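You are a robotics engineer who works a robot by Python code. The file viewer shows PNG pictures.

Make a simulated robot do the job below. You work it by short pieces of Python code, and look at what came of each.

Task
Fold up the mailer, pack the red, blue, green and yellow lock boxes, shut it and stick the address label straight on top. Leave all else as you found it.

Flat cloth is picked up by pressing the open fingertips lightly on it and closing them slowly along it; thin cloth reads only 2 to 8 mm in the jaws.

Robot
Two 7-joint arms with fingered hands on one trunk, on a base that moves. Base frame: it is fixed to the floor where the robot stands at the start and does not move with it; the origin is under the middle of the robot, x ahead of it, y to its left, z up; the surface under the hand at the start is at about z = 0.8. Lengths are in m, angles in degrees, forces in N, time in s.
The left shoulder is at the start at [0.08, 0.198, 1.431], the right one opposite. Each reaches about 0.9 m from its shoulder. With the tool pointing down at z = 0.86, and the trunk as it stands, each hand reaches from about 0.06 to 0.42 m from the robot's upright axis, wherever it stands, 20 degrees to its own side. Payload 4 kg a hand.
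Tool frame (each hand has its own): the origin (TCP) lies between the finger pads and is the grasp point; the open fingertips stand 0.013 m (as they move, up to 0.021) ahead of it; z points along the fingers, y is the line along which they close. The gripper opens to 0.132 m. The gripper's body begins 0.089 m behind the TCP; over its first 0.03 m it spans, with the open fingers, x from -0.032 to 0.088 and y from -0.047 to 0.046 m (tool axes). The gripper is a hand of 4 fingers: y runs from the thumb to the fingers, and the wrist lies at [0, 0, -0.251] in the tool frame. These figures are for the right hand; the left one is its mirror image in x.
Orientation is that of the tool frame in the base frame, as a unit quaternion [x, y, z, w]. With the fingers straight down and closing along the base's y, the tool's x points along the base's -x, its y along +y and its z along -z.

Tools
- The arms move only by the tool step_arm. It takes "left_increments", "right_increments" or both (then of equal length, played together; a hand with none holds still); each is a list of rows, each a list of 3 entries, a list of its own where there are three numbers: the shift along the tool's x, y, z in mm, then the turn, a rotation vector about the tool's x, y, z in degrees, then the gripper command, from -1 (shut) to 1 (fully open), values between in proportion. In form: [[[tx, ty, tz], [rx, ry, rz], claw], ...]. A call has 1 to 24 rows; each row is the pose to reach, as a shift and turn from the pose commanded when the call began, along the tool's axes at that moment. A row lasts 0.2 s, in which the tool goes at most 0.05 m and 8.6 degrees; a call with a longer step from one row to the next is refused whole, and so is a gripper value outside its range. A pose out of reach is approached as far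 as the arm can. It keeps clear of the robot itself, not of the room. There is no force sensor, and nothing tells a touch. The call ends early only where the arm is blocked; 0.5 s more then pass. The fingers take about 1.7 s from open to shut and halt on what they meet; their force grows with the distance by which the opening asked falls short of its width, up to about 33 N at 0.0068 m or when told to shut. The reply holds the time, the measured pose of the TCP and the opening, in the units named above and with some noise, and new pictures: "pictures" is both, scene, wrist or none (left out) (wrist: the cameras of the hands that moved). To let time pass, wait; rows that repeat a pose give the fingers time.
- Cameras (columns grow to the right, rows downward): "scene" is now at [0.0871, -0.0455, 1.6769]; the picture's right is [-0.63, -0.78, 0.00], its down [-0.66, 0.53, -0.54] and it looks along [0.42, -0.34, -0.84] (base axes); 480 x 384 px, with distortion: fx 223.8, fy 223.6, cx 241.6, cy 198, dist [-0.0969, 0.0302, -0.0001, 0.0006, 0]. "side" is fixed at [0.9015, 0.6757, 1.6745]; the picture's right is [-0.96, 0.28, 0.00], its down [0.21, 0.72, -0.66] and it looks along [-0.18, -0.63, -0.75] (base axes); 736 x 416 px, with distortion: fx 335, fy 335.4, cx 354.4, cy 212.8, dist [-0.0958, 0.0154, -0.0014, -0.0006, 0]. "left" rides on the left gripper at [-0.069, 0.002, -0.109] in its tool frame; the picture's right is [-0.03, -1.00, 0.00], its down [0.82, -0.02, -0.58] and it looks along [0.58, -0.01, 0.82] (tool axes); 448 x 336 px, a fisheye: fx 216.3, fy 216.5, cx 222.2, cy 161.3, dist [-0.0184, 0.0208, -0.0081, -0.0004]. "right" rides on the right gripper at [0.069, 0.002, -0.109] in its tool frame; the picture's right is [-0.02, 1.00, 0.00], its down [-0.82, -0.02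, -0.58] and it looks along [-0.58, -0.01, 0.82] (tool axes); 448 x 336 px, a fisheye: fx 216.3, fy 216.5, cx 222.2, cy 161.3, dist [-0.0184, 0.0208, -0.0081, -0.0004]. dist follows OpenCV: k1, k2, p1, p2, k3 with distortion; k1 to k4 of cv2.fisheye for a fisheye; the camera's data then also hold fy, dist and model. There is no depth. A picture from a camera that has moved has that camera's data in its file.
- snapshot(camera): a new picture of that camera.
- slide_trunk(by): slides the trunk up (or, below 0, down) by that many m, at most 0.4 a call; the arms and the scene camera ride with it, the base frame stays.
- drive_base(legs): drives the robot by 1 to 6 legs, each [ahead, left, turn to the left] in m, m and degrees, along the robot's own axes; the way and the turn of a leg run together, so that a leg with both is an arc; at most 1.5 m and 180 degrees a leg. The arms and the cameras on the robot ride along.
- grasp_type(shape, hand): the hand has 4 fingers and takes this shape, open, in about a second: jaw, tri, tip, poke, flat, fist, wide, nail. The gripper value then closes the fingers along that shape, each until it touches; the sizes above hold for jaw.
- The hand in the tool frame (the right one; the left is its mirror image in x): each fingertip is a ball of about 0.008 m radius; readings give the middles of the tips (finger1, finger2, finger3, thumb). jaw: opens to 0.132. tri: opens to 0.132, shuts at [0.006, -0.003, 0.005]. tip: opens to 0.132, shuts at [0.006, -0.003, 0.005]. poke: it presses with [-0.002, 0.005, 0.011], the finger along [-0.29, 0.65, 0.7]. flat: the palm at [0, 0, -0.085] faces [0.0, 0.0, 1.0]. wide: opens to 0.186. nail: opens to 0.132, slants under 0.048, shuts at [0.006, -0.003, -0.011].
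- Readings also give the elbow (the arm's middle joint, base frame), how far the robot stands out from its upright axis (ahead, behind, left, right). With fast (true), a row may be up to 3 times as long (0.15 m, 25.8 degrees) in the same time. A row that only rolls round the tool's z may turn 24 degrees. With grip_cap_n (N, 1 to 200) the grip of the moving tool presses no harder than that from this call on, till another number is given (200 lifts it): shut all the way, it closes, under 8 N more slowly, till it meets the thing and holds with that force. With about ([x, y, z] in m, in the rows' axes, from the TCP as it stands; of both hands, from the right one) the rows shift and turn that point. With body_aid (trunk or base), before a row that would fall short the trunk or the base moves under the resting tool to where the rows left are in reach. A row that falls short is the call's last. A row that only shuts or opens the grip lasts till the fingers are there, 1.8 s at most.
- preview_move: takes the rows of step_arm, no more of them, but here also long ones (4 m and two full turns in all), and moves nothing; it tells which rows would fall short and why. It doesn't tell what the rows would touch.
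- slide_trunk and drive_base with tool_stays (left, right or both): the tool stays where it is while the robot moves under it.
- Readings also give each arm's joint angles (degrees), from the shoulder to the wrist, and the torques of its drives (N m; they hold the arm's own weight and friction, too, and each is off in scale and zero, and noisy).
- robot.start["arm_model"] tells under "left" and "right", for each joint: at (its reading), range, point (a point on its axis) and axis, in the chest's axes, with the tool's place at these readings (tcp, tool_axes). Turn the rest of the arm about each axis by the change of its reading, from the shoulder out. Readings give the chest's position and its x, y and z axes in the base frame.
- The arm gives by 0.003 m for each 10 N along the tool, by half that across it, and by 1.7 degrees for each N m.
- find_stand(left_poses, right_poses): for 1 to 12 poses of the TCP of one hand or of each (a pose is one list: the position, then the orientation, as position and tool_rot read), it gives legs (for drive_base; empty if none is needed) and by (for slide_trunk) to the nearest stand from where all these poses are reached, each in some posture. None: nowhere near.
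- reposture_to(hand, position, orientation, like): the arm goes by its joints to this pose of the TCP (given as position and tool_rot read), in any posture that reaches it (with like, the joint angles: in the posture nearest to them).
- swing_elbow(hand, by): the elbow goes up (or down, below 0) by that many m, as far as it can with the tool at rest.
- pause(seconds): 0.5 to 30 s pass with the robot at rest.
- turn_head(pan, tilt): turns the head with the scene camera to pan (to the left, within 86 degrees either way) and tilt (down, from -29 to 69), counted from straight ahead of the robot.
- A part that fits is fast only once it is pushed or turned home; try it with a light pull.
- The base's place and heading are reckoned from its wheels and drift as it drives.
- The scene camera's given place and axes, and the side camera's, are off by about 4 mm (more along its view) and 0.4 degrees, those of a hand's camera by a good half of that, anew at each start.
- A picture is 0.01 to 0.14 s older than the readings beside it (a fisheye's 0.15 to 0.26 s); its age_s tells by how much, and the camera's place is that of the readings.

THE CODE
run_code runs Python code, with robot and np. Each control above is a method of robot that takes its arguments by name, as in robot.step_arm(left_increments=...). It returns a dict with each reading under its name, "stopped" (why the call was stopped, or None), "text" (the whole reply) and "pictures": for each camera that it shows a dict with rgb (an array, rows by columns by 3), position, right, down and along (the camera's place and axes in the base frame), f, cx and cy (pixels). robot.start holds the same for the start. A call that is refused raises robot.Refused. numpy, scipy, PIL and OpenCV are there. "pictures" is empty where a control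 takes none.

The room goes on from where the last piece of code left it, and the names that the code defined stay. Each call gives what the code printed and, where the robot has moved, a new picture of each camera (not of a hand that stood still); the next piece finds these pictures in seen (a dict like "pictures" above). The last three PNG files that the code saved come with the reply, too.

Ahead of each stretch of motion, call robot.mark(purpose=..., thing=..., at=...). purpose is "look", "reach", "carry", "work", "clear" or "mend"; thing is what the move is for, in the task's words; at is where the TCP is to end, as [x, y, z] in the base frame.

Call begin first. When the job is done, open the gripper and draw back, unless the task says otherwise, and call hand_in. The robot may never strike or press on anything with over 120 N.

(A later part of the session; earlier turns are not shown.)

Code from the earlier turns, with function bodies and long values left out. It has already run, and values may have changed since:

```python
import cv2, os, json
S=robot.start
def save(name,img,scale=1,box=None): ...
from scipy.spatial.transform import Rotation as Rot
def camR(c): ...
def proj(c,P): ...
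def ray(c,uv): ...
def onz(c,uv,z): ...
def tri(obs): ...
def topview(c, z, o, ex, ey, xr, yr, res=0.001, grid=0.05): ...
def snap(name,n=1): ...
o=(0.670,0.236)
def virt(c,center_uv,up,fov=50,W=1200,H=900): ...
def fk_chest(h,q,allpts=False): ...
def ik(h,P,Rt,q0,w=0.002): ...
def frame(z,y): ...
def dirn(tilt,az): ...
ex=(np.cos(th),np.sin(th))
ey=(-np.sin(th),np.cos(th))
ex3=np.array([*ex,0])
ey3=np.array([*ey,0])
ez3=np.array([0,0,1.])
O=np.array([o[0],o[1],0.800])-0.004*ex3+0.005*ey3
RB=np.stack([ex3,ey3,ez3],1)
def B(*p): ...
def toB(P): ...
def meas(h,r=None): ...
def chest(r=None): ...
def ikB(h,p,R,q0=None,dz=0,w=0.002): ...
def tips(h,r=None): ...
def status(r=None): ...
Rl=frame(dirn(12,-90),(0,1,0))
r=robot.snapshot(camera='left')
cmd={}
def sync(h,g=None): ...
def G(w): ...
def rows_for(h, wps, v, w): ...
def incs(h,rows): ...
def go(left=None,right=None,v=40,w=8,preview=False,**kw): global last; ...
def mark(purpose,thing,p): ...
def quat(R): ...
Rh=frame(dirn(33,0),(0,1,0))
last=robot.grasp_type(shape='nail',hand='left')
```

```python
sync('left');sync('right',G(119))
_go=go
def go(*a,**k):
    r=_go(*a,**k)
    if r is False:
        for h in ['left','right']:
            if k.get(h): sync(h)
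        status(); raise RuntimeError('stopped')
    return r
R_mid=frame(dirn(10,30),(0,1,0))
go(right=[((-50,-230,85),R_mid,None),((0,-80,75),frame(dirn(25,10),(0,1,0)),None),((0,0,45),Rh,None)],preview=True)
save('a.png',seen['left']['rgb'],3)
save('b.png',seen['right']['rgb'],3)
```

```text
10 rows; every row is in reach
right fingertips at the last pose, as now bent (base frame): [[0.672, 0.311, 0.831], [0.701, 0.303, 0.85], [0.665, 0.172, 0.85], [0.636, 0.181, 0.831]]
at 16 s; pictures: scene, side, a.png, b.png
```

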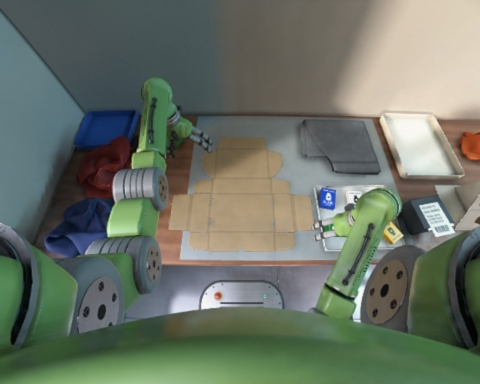

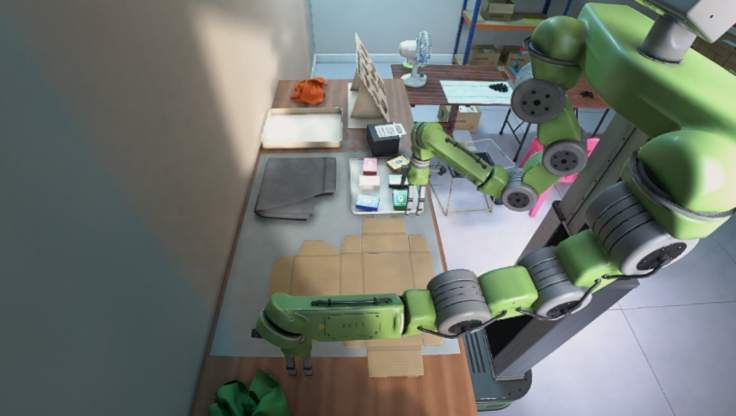

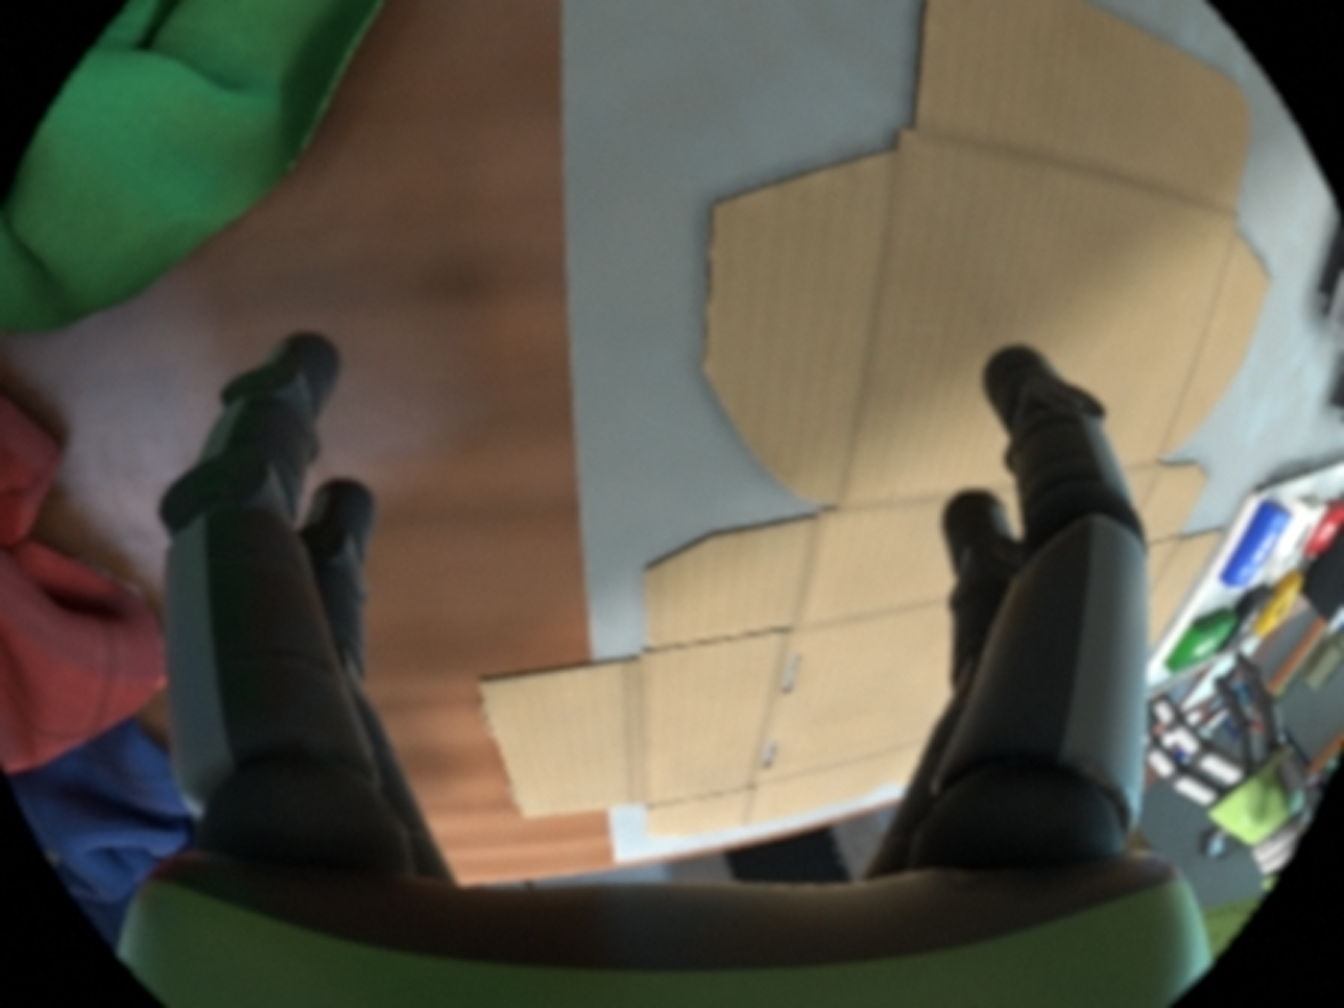

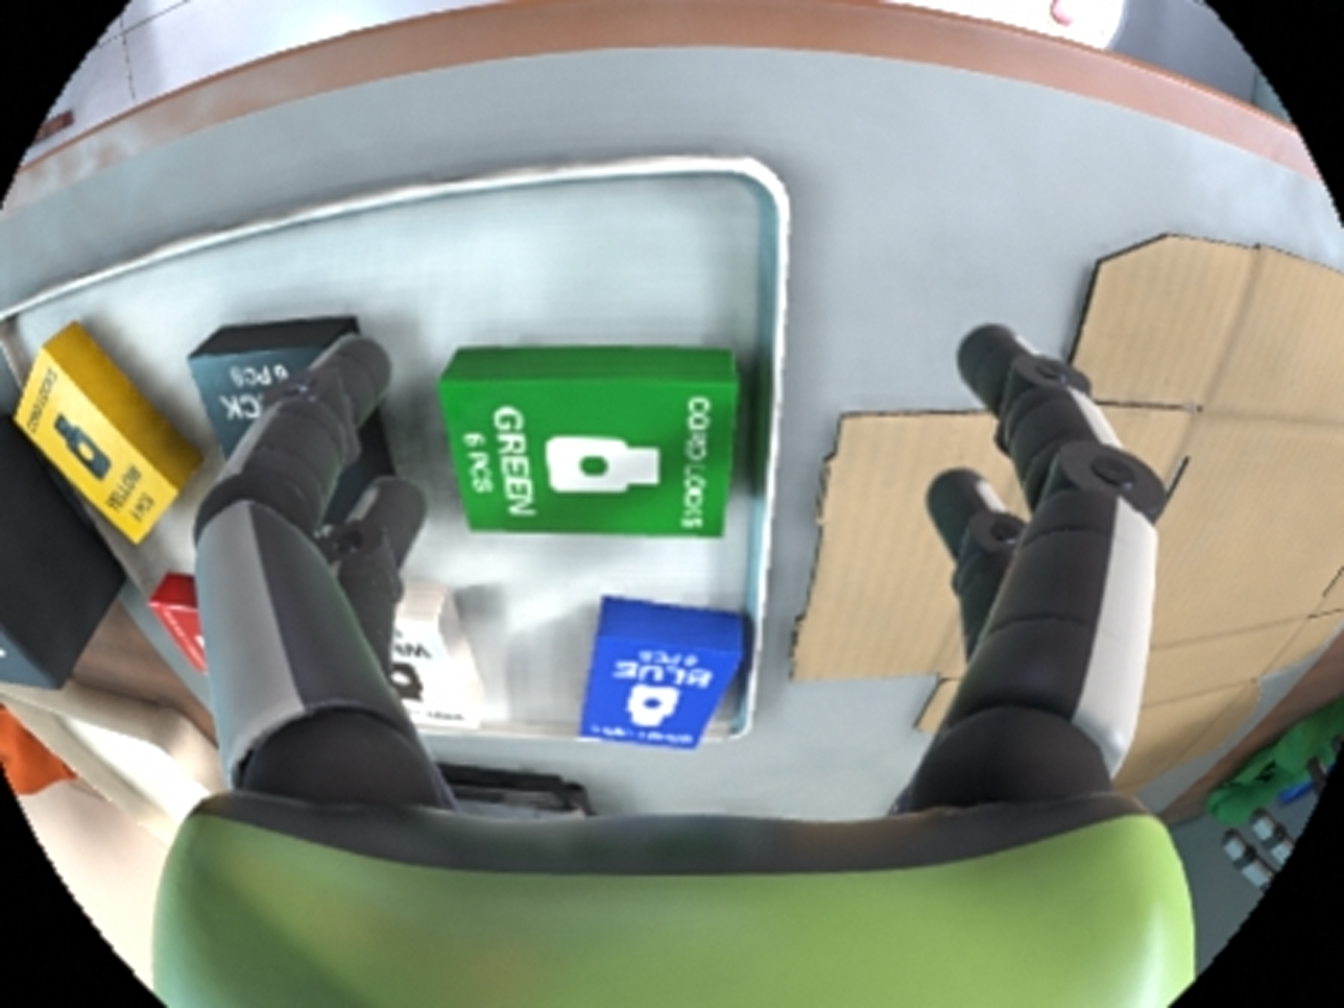

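```python
mark('reach','mailer base, to hold it down',(0,0,45))
go(right=[((-50,-230,85),R_mid,None),((0,-80,75),frame(dirn(25,10),(0,1,0)),None),((0,0,45),Rh,None)],
   left=[((228,175,50),Rl,G(36),10)])
status(); print(last['left_fingertips'],last['right_fingertips'])
L2=snap('left',6); save('a.png',L2['rgb'],3)
```

```text
STOPPED stopped in row 3 (right hand): the arm was blocked (arm near the robot's body); the commanded pose is now the measured one
time: 16.9
left_position: [0.9343, 0.3633, 0.8767]
left_tool_rot: [0.136, 0.985, -0.103, -0.012]
left_grip_width: 0.1049
left_shape: nail
left_fingertips: [[-0.0178, 0.0478, 0.0083], [0.0187, 0.048, 0.0081], [0.018, -0.0478, 0.0079], [-0.0186, -0.0522, 0.0069]]
left_joint angles: [4.7, 26.5, 39.9, 30.5, 53.2, -120.6, 127.7]
left_joint torques: [-0.1, 17.86, 13.85, 6.74, 0.16, 0.07, 0.12]
left_elbow: [0.6429, 0.4711, 1.1222]
right_position: [0.5199, -0.0053, 0.8672]
right_tool_rot: [0.13, 0.99, 0.006, 0.054]
right_grip_width: 0.1192
right_shape: jaw
right_fingertips: [[0.0179, 0.0679, 0.0047], 
t 16.9 stopped stopped in row 3 (right hand): the arm was blocked (arm near the robot's body); the commanded pose is now the measured one chest z 1.3055
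left p [225.3 187.5  76.7] z [ 0.003 -0.206 -0.978] y [ 0.008  0.978 -0.206] w 0.1049 nail q [4.7, 26.5, 39.9, 30.5, 53.2, -120.6, 127.7] tq [-0.1, 17.86, 13.85, 6.74, 0.16, 0.07, 0.12]
right p [ -77.1 -277.4   67.2] z [ 0.105  0.027 -0.994] y [-0.007  1.     0.026] w 0.1192 jaw q [20.4, -43.1, 51.0, 106.9, 58.9, -141.6, -54.0] tq [-0.69, 1.39, 8.81, 6.45, -0.06, -0.02, 0.06]
Traceback (most recent call last):
  File "code12", line 3, in <module>
    go(right=[((-50,-230,85),R_mid,None),((0,-80,75),frame(dirn(25,10),(0,1,0)),None),((0,0,45),Rh,None)],
    ~~^^^^^^^^^^^^^^^^^^^^^^^^^^^^^^^^^^^^^^^^^^^^^^^^^^^^^^^^^^^^^^^^^^^^^^^^^^^^^^^^^^^^^^^^^^^^^^^^^^^^
  File "code11", line 9, in go
    status(); raise RuntimeError('stopped')
              ^^^^^^^^^^^^^^^^^^^^^^^^^^^^^
RuntimeError: stopped
at 17 s; pictures: scene, right, left, side
```

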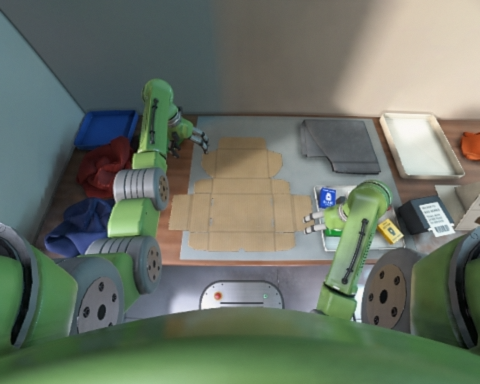

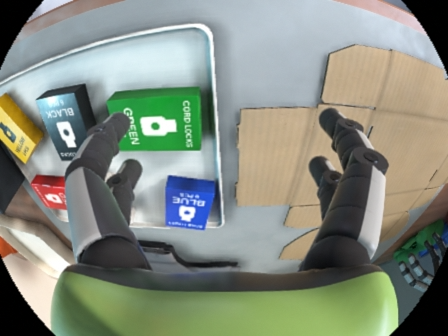

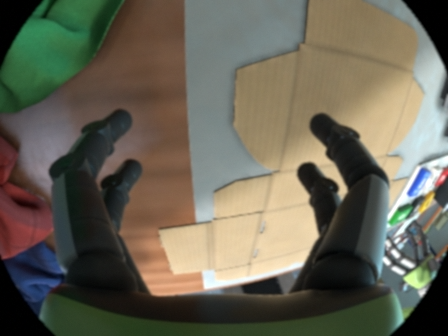

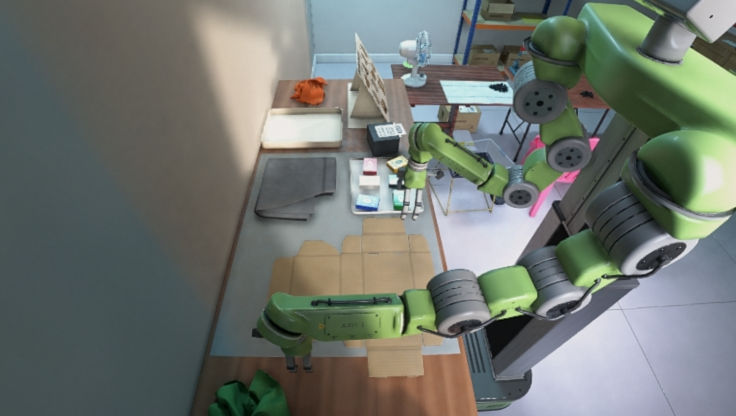

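```python
sync('left');sync('right')
mark('reach','mailer base, to hold it down',(0,0,45))
go(right=[((0,-265,80),frame(dirn(4,0),(0,1,0)),None,3),((25,-180,78),frame(dirn(8,0),(0,1,0)),None),((15,-70,65),frame(dirn(22,0),(0,1,0)),None),((0,0,45),Rh,None)],
   left=[((228,175,50),Rl,G(36),10)],v=35)
status(); print(last['left_fingertips'],last['right_fingertips'])
L2=snap('left',6); save('a.png',L2['rgb'],3)
```

```text
left cmd [228. 175.  50.] err [-0.6  0.1 -2.3] [0.2 0.1 0.2] w 0.0355 q [3.4, 27.9, 37.2, 27.8, 49.7, -114.4, 125.3]
right cmd [ 0.  0. 45.] err [0.8 1.1 1.4] [ 0.3 -0.1 -0.2] w 0.1192 q [-46.8, -31.2, 39.8, 99.2, 7.8, -101.4, -13.8]
t 20.7 stopped None chest z 1.3027
left p [227.4 175.1  47.7] z [-0.    -0.205 -0.979] y [-0.003  0.979 -0.205] w 0.0355 nail q [3.4, 27.9, 37.2, 27.8, 49.7, -114.4, 125.3] tq [-0.24, 17.68, 13.84, 7.02, 0.19, 0.09, 0.09]
right p [ 0.8  1.1 46.4] z [ 0.547  0.002 -0.837] y [0.003 1.    0.005] w 0.1192 jaw q [-46.8, -31.2, 39.8, 99.2, 7.8, -101.4, -13.8] tq [-0.82, 3.92, 9.11, 6.54, -0.45, 0.02, 0.08]
[[-0.0179, 0.0256, -0.0103], [0.0185, 0.0263, -0.0107], [0.018, -0.0264, -0.0109], [-0.018, -0.0262, -0.0105]] [[0.0179, 0.0679, 0.0047], [-0.0181, 0.0679, 0.005], [-0.0179, -0.068, 0.0048], [0.0174, -0.0676, 0.005]]
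at 21 s; pictures: scene, right, left, side, a.png
```

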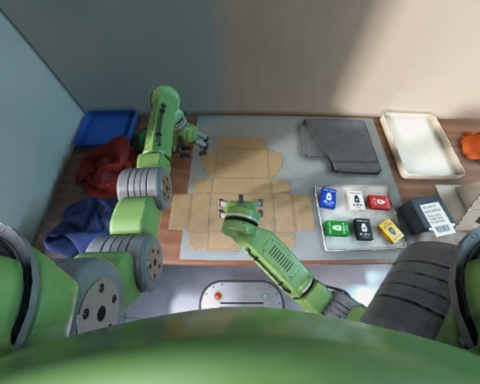

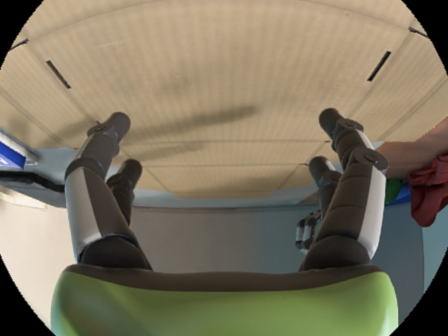

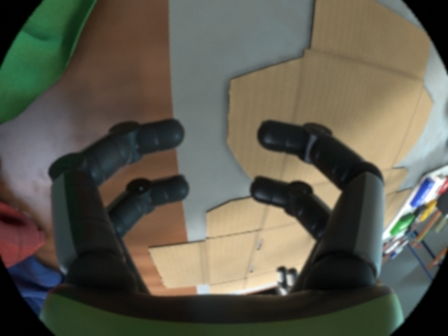

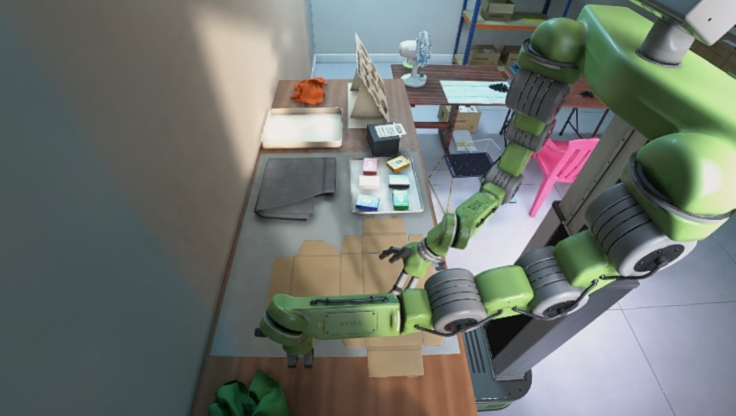

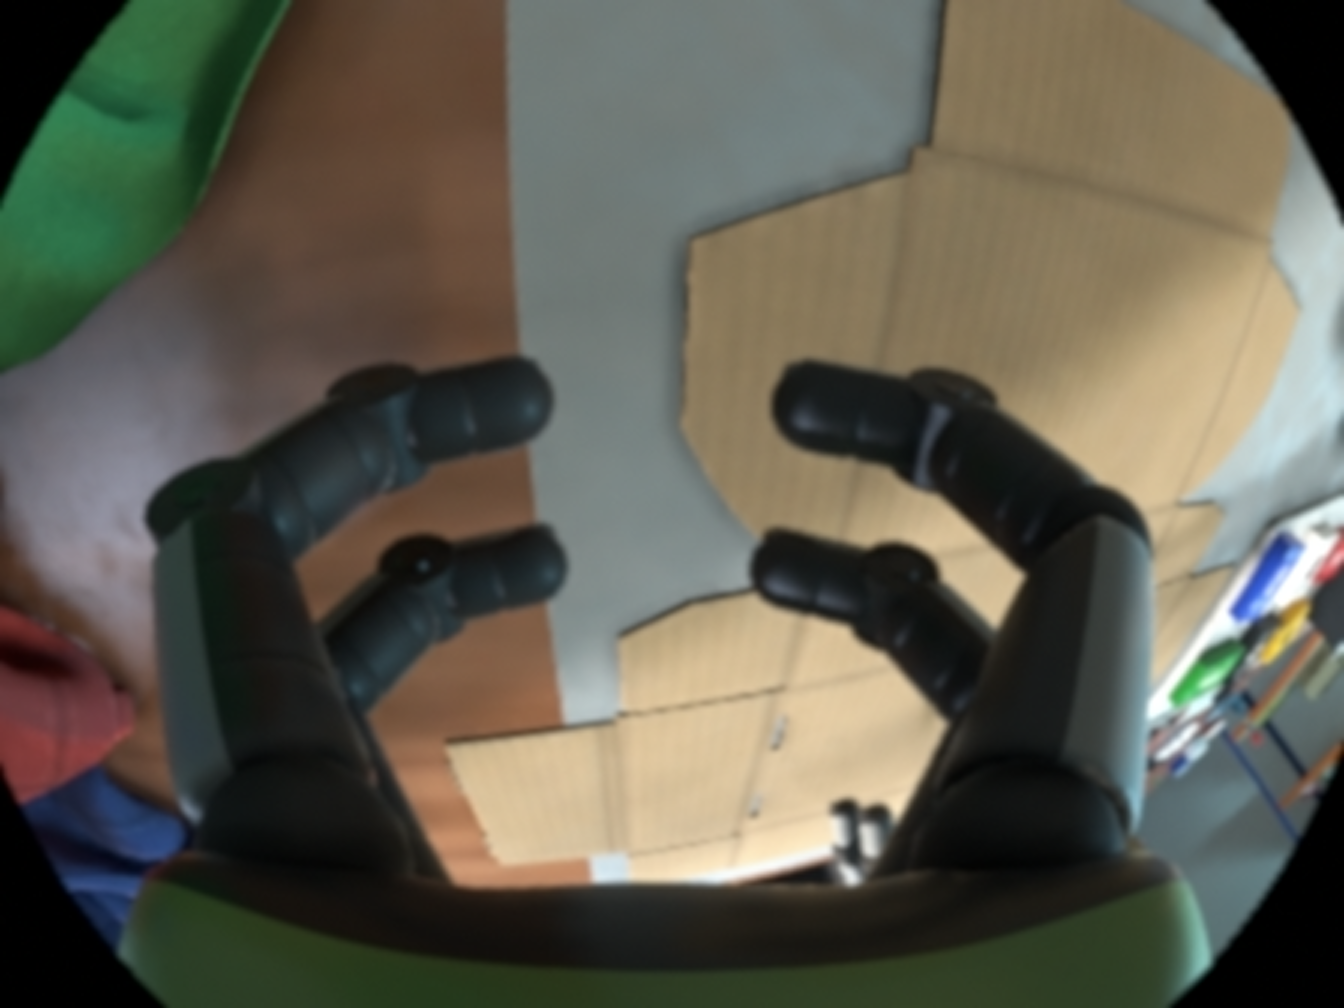

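```python
cs=[robot.snapshot(camera='left') for i in range(6)]
for c in cs: print(c['pictures']['left']['position'],c['pictures']['left']['along'],c['taken'])
print(cs[0]['text'])
mount={}
for h in ['left','right']:
    c=S['pictures'][h]; p,R=meas(h,S)
    mount[h]=(R.T@(c['position']-p),R.T@camR(c).T); print(h,mount[h])
def toolcam(h,rgb=None):
    c=dict(S['pictures'][h]); t,M=mount[h]; c['position']=t;c['right'],c['down'],c['along']=M.T
    if rgb is not None: c['rgb']=rgb
    return c
tc=toolcam('left',L2['rgb'])
def onx(c,uv,x):
    D=ray(c,uv); t=(x-c['position'][0])/D[:,0]; return (c['position']+D*t[:,None])*1000
print(onx(tc,np.array([(535,563),(510,400)])/3-1/3,0.018),onx(tc,np.array([(510,400)])/3-1/3,-0.018))
print(onx(tc,np.array([(420,562),(898,568)])/3-1/3,0.009))
print(onx(tc,np.array([(375,385),(195,500)])/3-1/3,-0.027))
# rectify onto the finger plane x=-18
def xview(c,x,res=0.0002):
    ys=np.arange(0.1,-0.1,-res);zs=np.arange(0.03,-0.1,-res);Y,Z=np.meshgrid(ys,zs)
    uv=proj(c,np.c_[np.full(Y.size,x),Y.ravel(),Z.ravel()]).astype(np.float32).reshape(*Y.shape,2)
    im=np.ascontiguousarray(cv2.remap(c['rgb'],uv[...,0],uv[...,1],cv2.INTER_CUBIC)); im=(255*(im/255.)**0.6).astype(np.uint8)
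    for y in range(-90,100,10):
        for z in range(-90,30,10):
            cv2.drawMarker(im,(int((0.1-y/1000)/res),int((0.03-z/1000)/res)),(255,255,0) if y==0 or z==0 else (255,0,0),cv2.MARKER_CROSS,5,1)
    return im
save('a.png',xview(tc,-0.018))
def tv(c,w=2,ur=(-200,380),vr=(-310,310),res=0.5,grid=50):
    return topview(c,O[2]+w/1000,O,ex,ey,np.array(ur)/1000,np.array(vr)/1000,res/1000,grid/1000)
save('b.png',tv(L2,2,(100,360),(30,300),0.25,20))
Sd=snap('side',8); save('c.png',Sd['rgb'],10,(255,310,345,385))
```

```text
[1.0062 0.3558 0.9547] [-0.6055 -0.0253 -0.7954] 
[1.0062 0.3558 0.9547] [-0.6055 -0.0253 -0.7954] 
[1.0062 0.3558 0.9547] [-0.6055 -0.0253 -0.7954] 
[1.0062 0.3558 0.9547] [-0.6055 -0.0253 -0.7954] 
[1.0062 0.3558 0.9547] [-0.6055 -0.0253 -0.7954] 
[1.0062 0.3558 0.9547] [-0.6055 -0.0253 -0.7954] 
taken
left (array([-0.07  ,  0.0008, -0.1094]), array([[-0.0259,  0.8167,  0.5764],
       [-0.9997, -0.0229, -0.0126],
       [ 0.0029, -0.5766,  0.817 ]]))
right (array([ 0.0699,  0.0026, -0.1089]), array([[-0.0244, -0.815 , -0.579 ],
       [ 0.9997, -0.0185, -0.016 ],
       [ 0.0023, -0.5792,  0.8152]]))
[[ 18.      25.6778 -13.248 ]
 [ 18.      45.3934  56.7284]] [[-18.      27.1391 -11.2648]]
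[[  9.      45.3019 -24.3151]
 [  9.     -44.6638 -23.0297]]
[[-27.      46.4955 -22.8231]
 [-27.      61.8433 -54.4114]]
at 21 s; pictures: a.png, b.png, c.png
```

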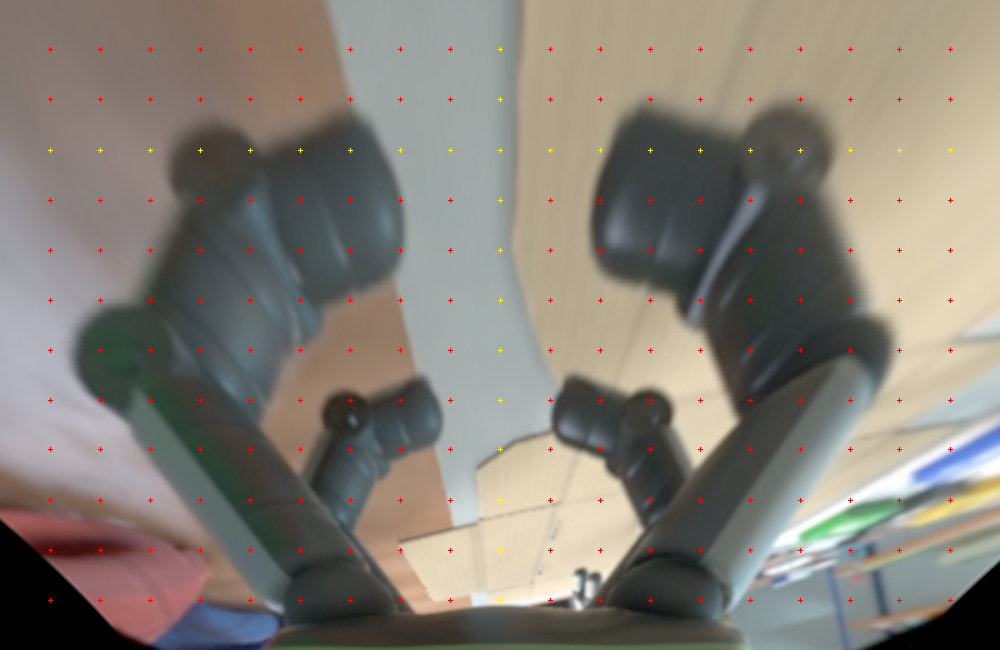

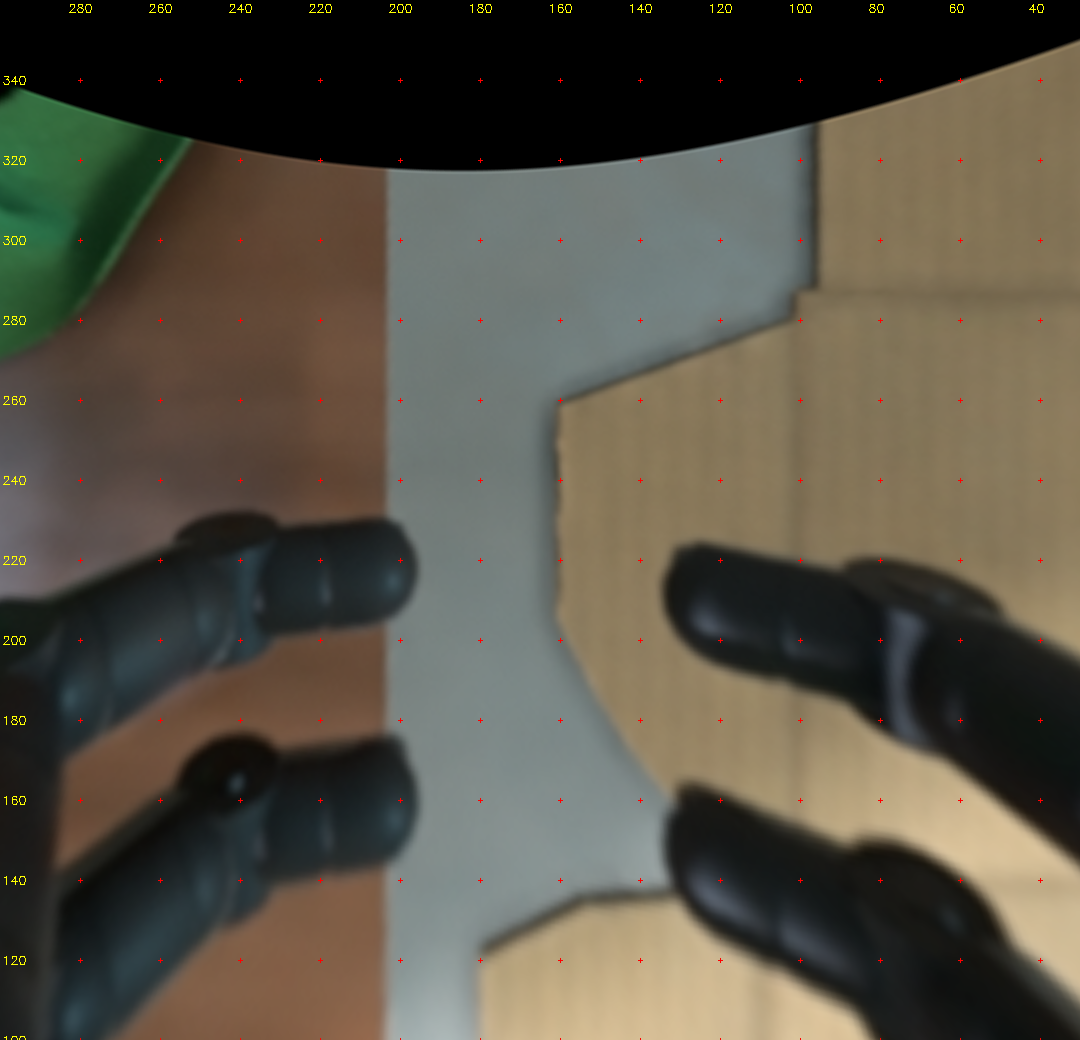

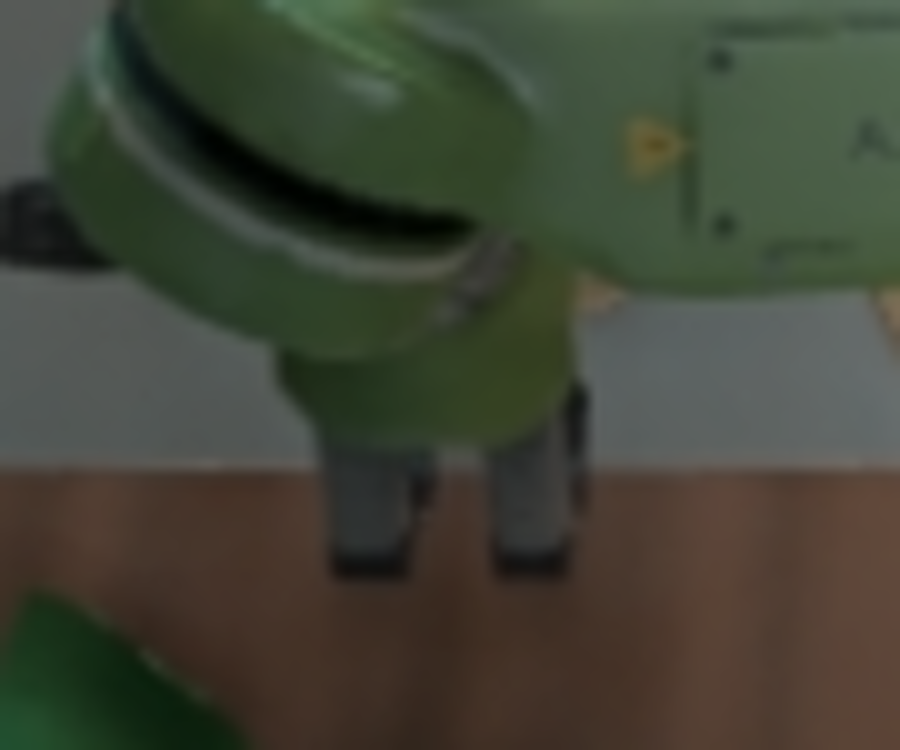

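```python
def gam(im,g=0.5): return (255*(im/255.)**g).astype(np.uint8)
L2=snap('left',16)
save('a.png',gam(L2['rgb']),9,(125,110,315,215))
R2=snap('right',16)
save('b.png',gam(R2['rgb'],0.7),12,(280,100,370,255))
Sc=snap('scene',16); save('c.png',gam(Sc['rgb'],0.7),16,(170,115,230,170))
```

```text
at 21 s; pictures: a.png, b.png, c.png
```

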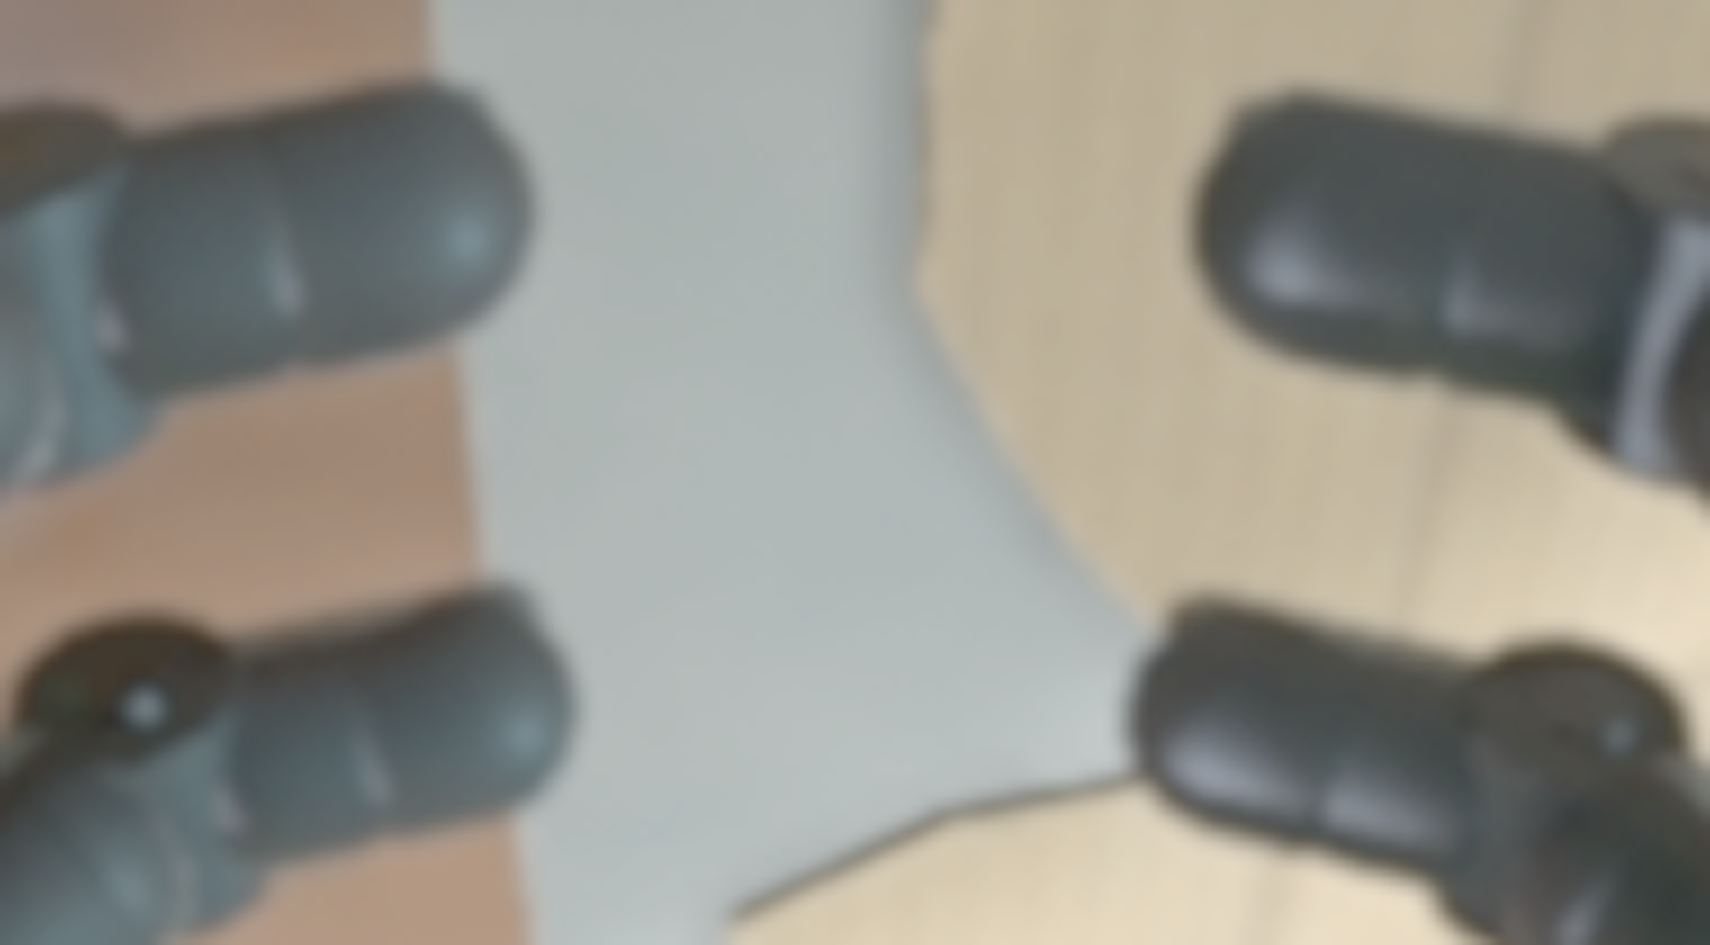

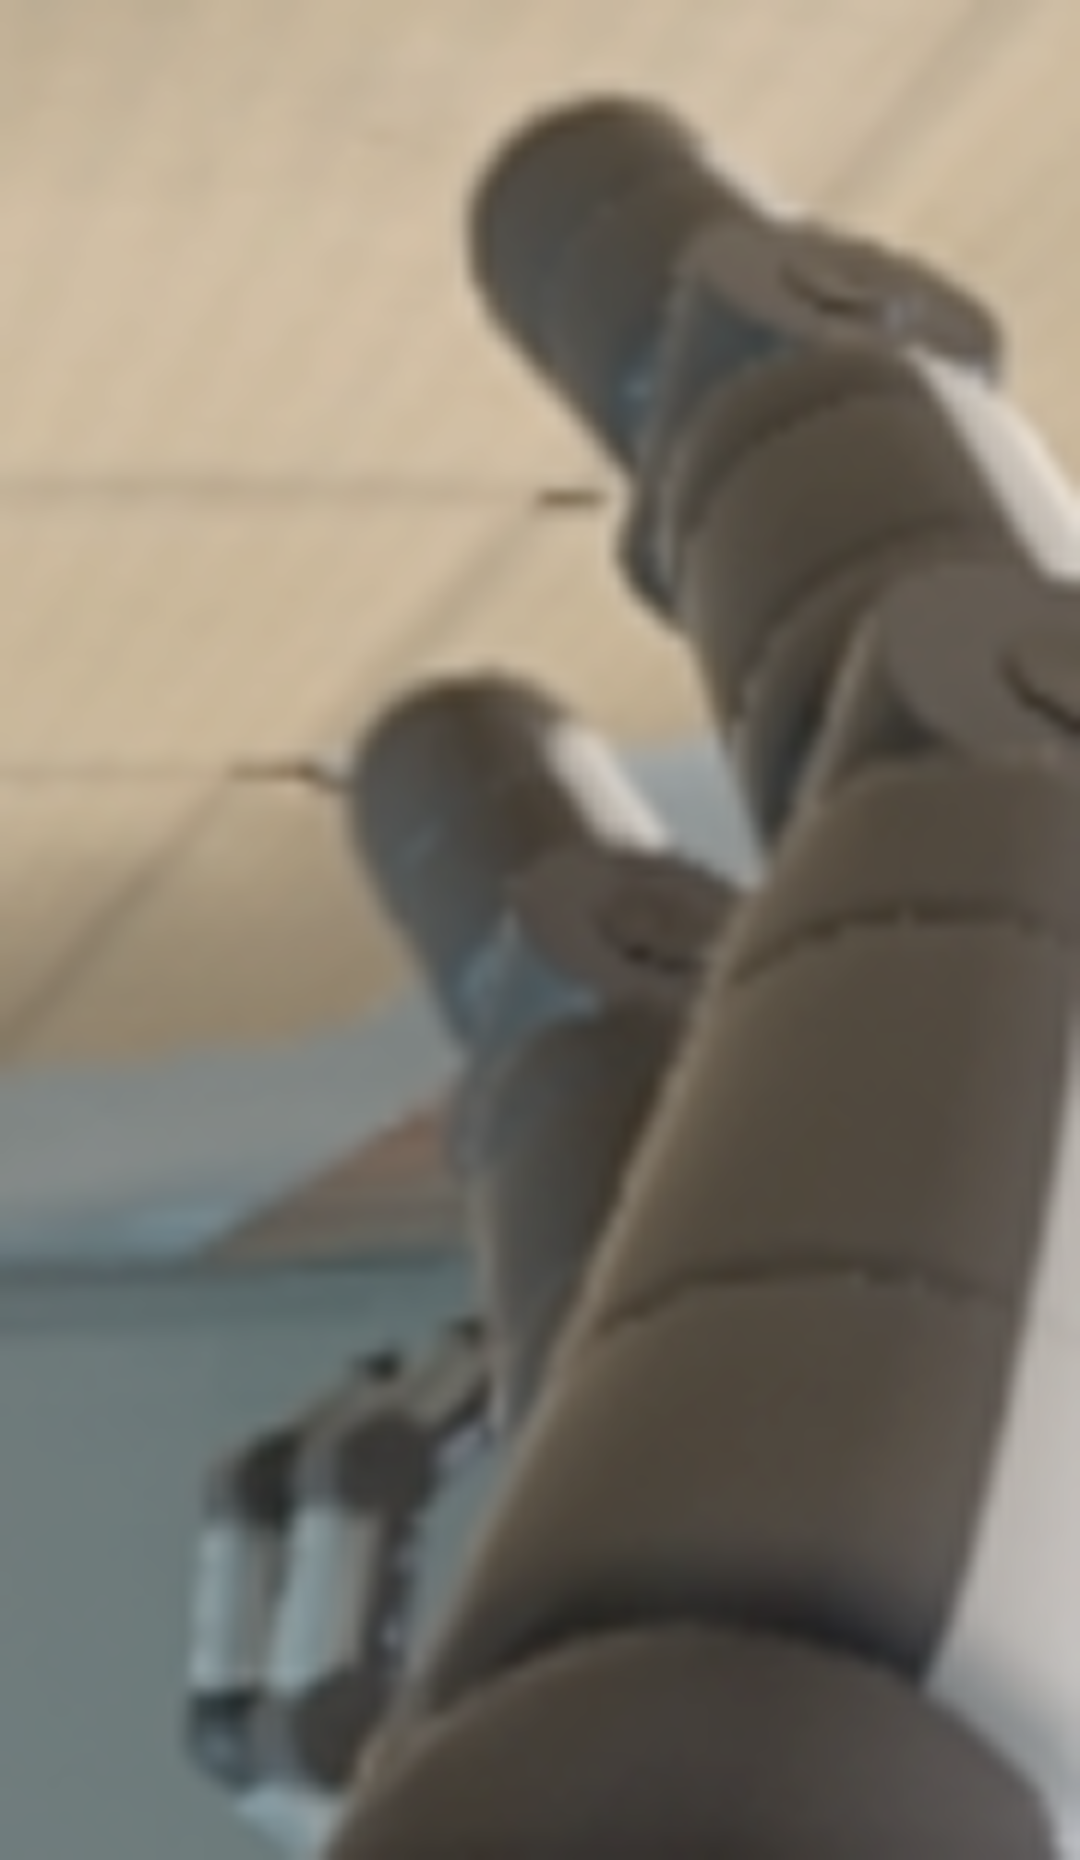

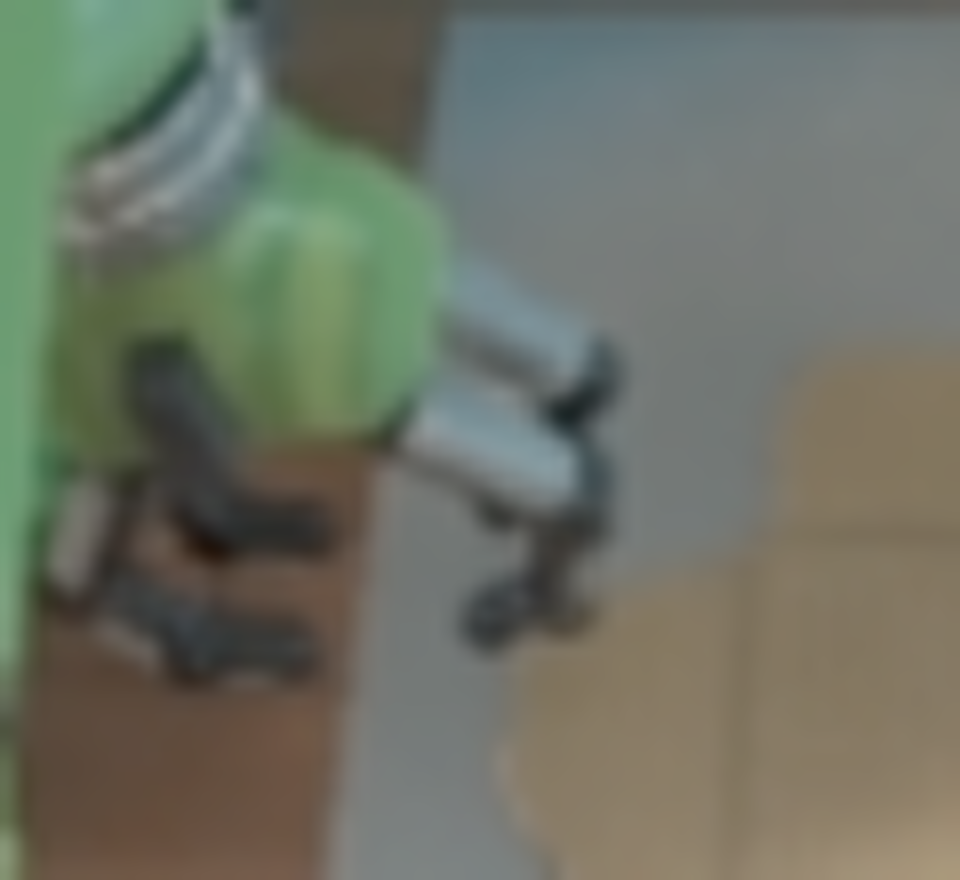

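```python
def adj(h,k=0.6):
    p,R=meas(h); cmd[h][0]=cmd[h][0]+k*(toB(p)-cmd[h][0])
    rv=Rot.from_matrix(RB.T@R@cmd[h][1].T).as_rotvec(); cmd[h][1]=Rot.from_rotvec(k*rv).as_matrix()@cmd[h][1]
adj('left',0.8);adj('right',0.7)
def tq(): print('tqL',last['left_joint torques'],'tqR',last['right_joint torques'])
Rl=frame(dirn(18,-90),(0,1,0))
mark('reach','lid flap edge and mailer base',(232,149,5))
go(left=[((232,150,14),Rl,None,3),((232,149,9),None,None,2)],right=[((0,0,32),Rh,None,3),((0,0,28),None,None,2)]);tq()
go(left=[((232,149,4.5),None,None,3)],right=[((0,0,21),None,None,3)]);tq()
print(tips('left'),tips('right'),last['left_fingertips'],last['right_fingertips'])
```

```text
left cmd [232. 149.   9.] err [ 0.5  1.7 -0.4] [-0.   0.1 -0.1] w 0.0357 q [3.4, 33.5, 27.0, 24.7, 50.9, -104.5, 118.1]
right cmd [ 0.  0. 28.] err [ 1.4 -0.7  0.4] [-0.4 -0.   0.1] w 0.1192 q [-47.0, -30.7, 38.0, 97.6, 6.0, -98.1, -14.7]
tqL [-0.19, 17.57, 13.64, 6.9, 0.31, 0.07, 0.15] tqR [0.05, 3.16, 8.44, 6.97, -0.59, 0.12, 0.01]
left cmd [232.  149.    4.5] err [-0.8  0.9  2.4] [0.  0.  0.1] w 0.0357 q [3.4, 34.3, 25.7, 24.3, 50.4, -103.4, 117.3]
right cmd [ 0.  0. 21.] err [ 0.5 -0.5  3.4] [ 0.2 -0.   0.1] w 0.1191 q [-46.7, -30.8, 37.6, 97.5, 5.8, -96.9, -15.0]
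tqL [-0.19, 18.5, 13.18, 6.73, 0.26, 0.13, 0.04] tqR [-0.07, 0.91, 5.41, 3.5, 0.31, -0.12, -0.09]
[[249.044  177.4811   8.7773]
 [212.6434 178.2371   8.9599]
 [213.1976 128.1779  25.4327]
 [249.1973 128.2775  24.9721]] [[-11.4765  66.1507  10.4921]
 [ 18.229   67.4522  30.2969]
 [ 18.2514 -68.4476  29.9166]
 [-11.2316 -68.0498  10.5031]] [[-0.0179, 0.0256, -0.0103], [0.0185, 0.0263, -0.0107], [0.018, -0.0264, -0.0109], [-0.018, -0.0262, -0.0105]] [[0.0176, 0.0666, 0.0054], [-0.0181, 0.0679, 0.005], [-0.0179, -0.068, 0.0048], [0.0174, -0.0676, 0.005]]
at 23 s; pictures: scene, right, left, side
```

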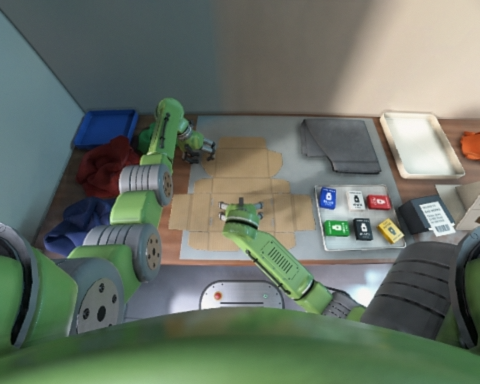

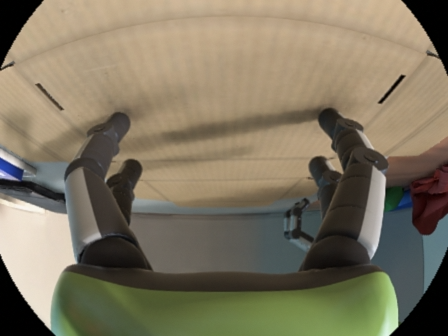

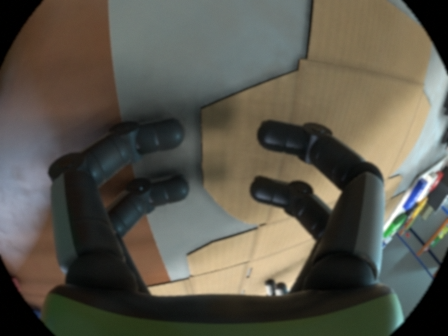

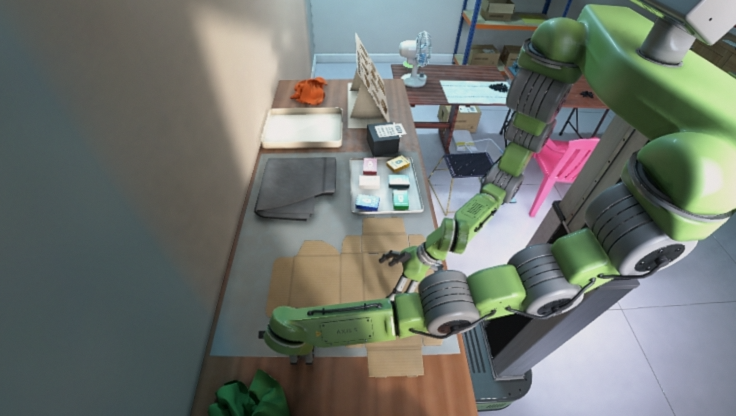

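```python
go(left=[((232,147,2.5),None,None,2)],right=[((0,0,19.5),None,None,2)]);tq()
print(tips('left'),last['left_fingertips'])
```

```text
left cmd [232.  147.    2.5] err [0.2 0.5 1.9] [ 0.  -0.1  0.1] w 0.0357 q [3.1, 34.4, 25.5, 24.3, 50.1, -103.0, 117.4]
right cmd [ 0.   0.  19.5] err [-0.1  0.9  7. ] [ 0.2 -0.   0.1] w 0.1203 q [-46.8, -30.6, 37.6, 97.4, 5.9, -97.0, -14.9]
tqL [-0.85, 17.13, 11.43, 5.5, 0.3, 0.15, 0.07] tqR [-1.12, 0.82, 4.35, 2.22, 0.58, -0.07, 0.0]
[[250.1037 175.0838   6.3195]
 [213.7025 175.8285   6.4311]
 [214.24   125.7652  22.8917]
 [250.2405 125.876   22.5017]] [[-0.0179, 0.0256, -0.0103], [0.0185, 0.0263, -0.0107], [0.018, -0.0264, -0.0109], [-0.018, -0.0262, -0.0105]]
at 24 s; pictures: scene, side
```

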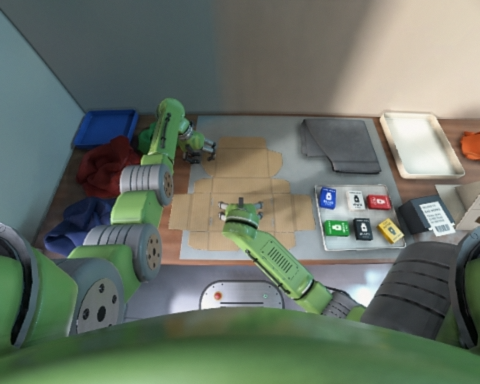

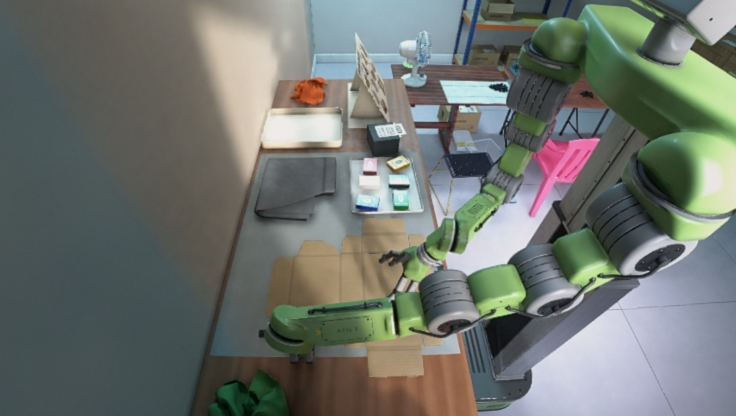

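```python
mark('work','mailer lid flap: nails under the edge',(232,133,3))
go(left=[((232,133,2.3),None,None,4)],pictures='wrist');tq()
print(tips('left'),last['left_fingertips'])
c=snap('left',6); save('a.png',gam(c['rgb'],0.6),5,(100,40,330,260))
c=snap('right',6); save('b.png',gam(c['rgb'],0.7),10,(230,170,330,260))
```

```text
left cmd [232.  133.    2.3] err [-0.   2.6  3.2] [ 0.4 -0.1 -0. ] w 0.0369 q [1.8, 34.1, 26.0, 24.2, 49.8, -102.7, 118.6]
tqL [-2.88, 16.01, 11.1, 4.83, 1.16, 0.44, 0.11] tqR [-1.24, 0.22, 4.06, 2.14, 0.99, 0.27, -0.02]
[[250.7936 165.8092   6.726 ]
 [213.793  166.3001   7.8035]
 [213.9322 113.8004  23.8714]
 [249.9327 113.8388  23.4644]] [[-0.0188, 0.0284, -0.0103], [0.0182, 0.0285, -0.0115], [0.018, -0.0264, -0.0109], [-0.018, -0.0262, -0.0105]]
at 25 s; pictures: scene, left, side, a.png, b.png
```

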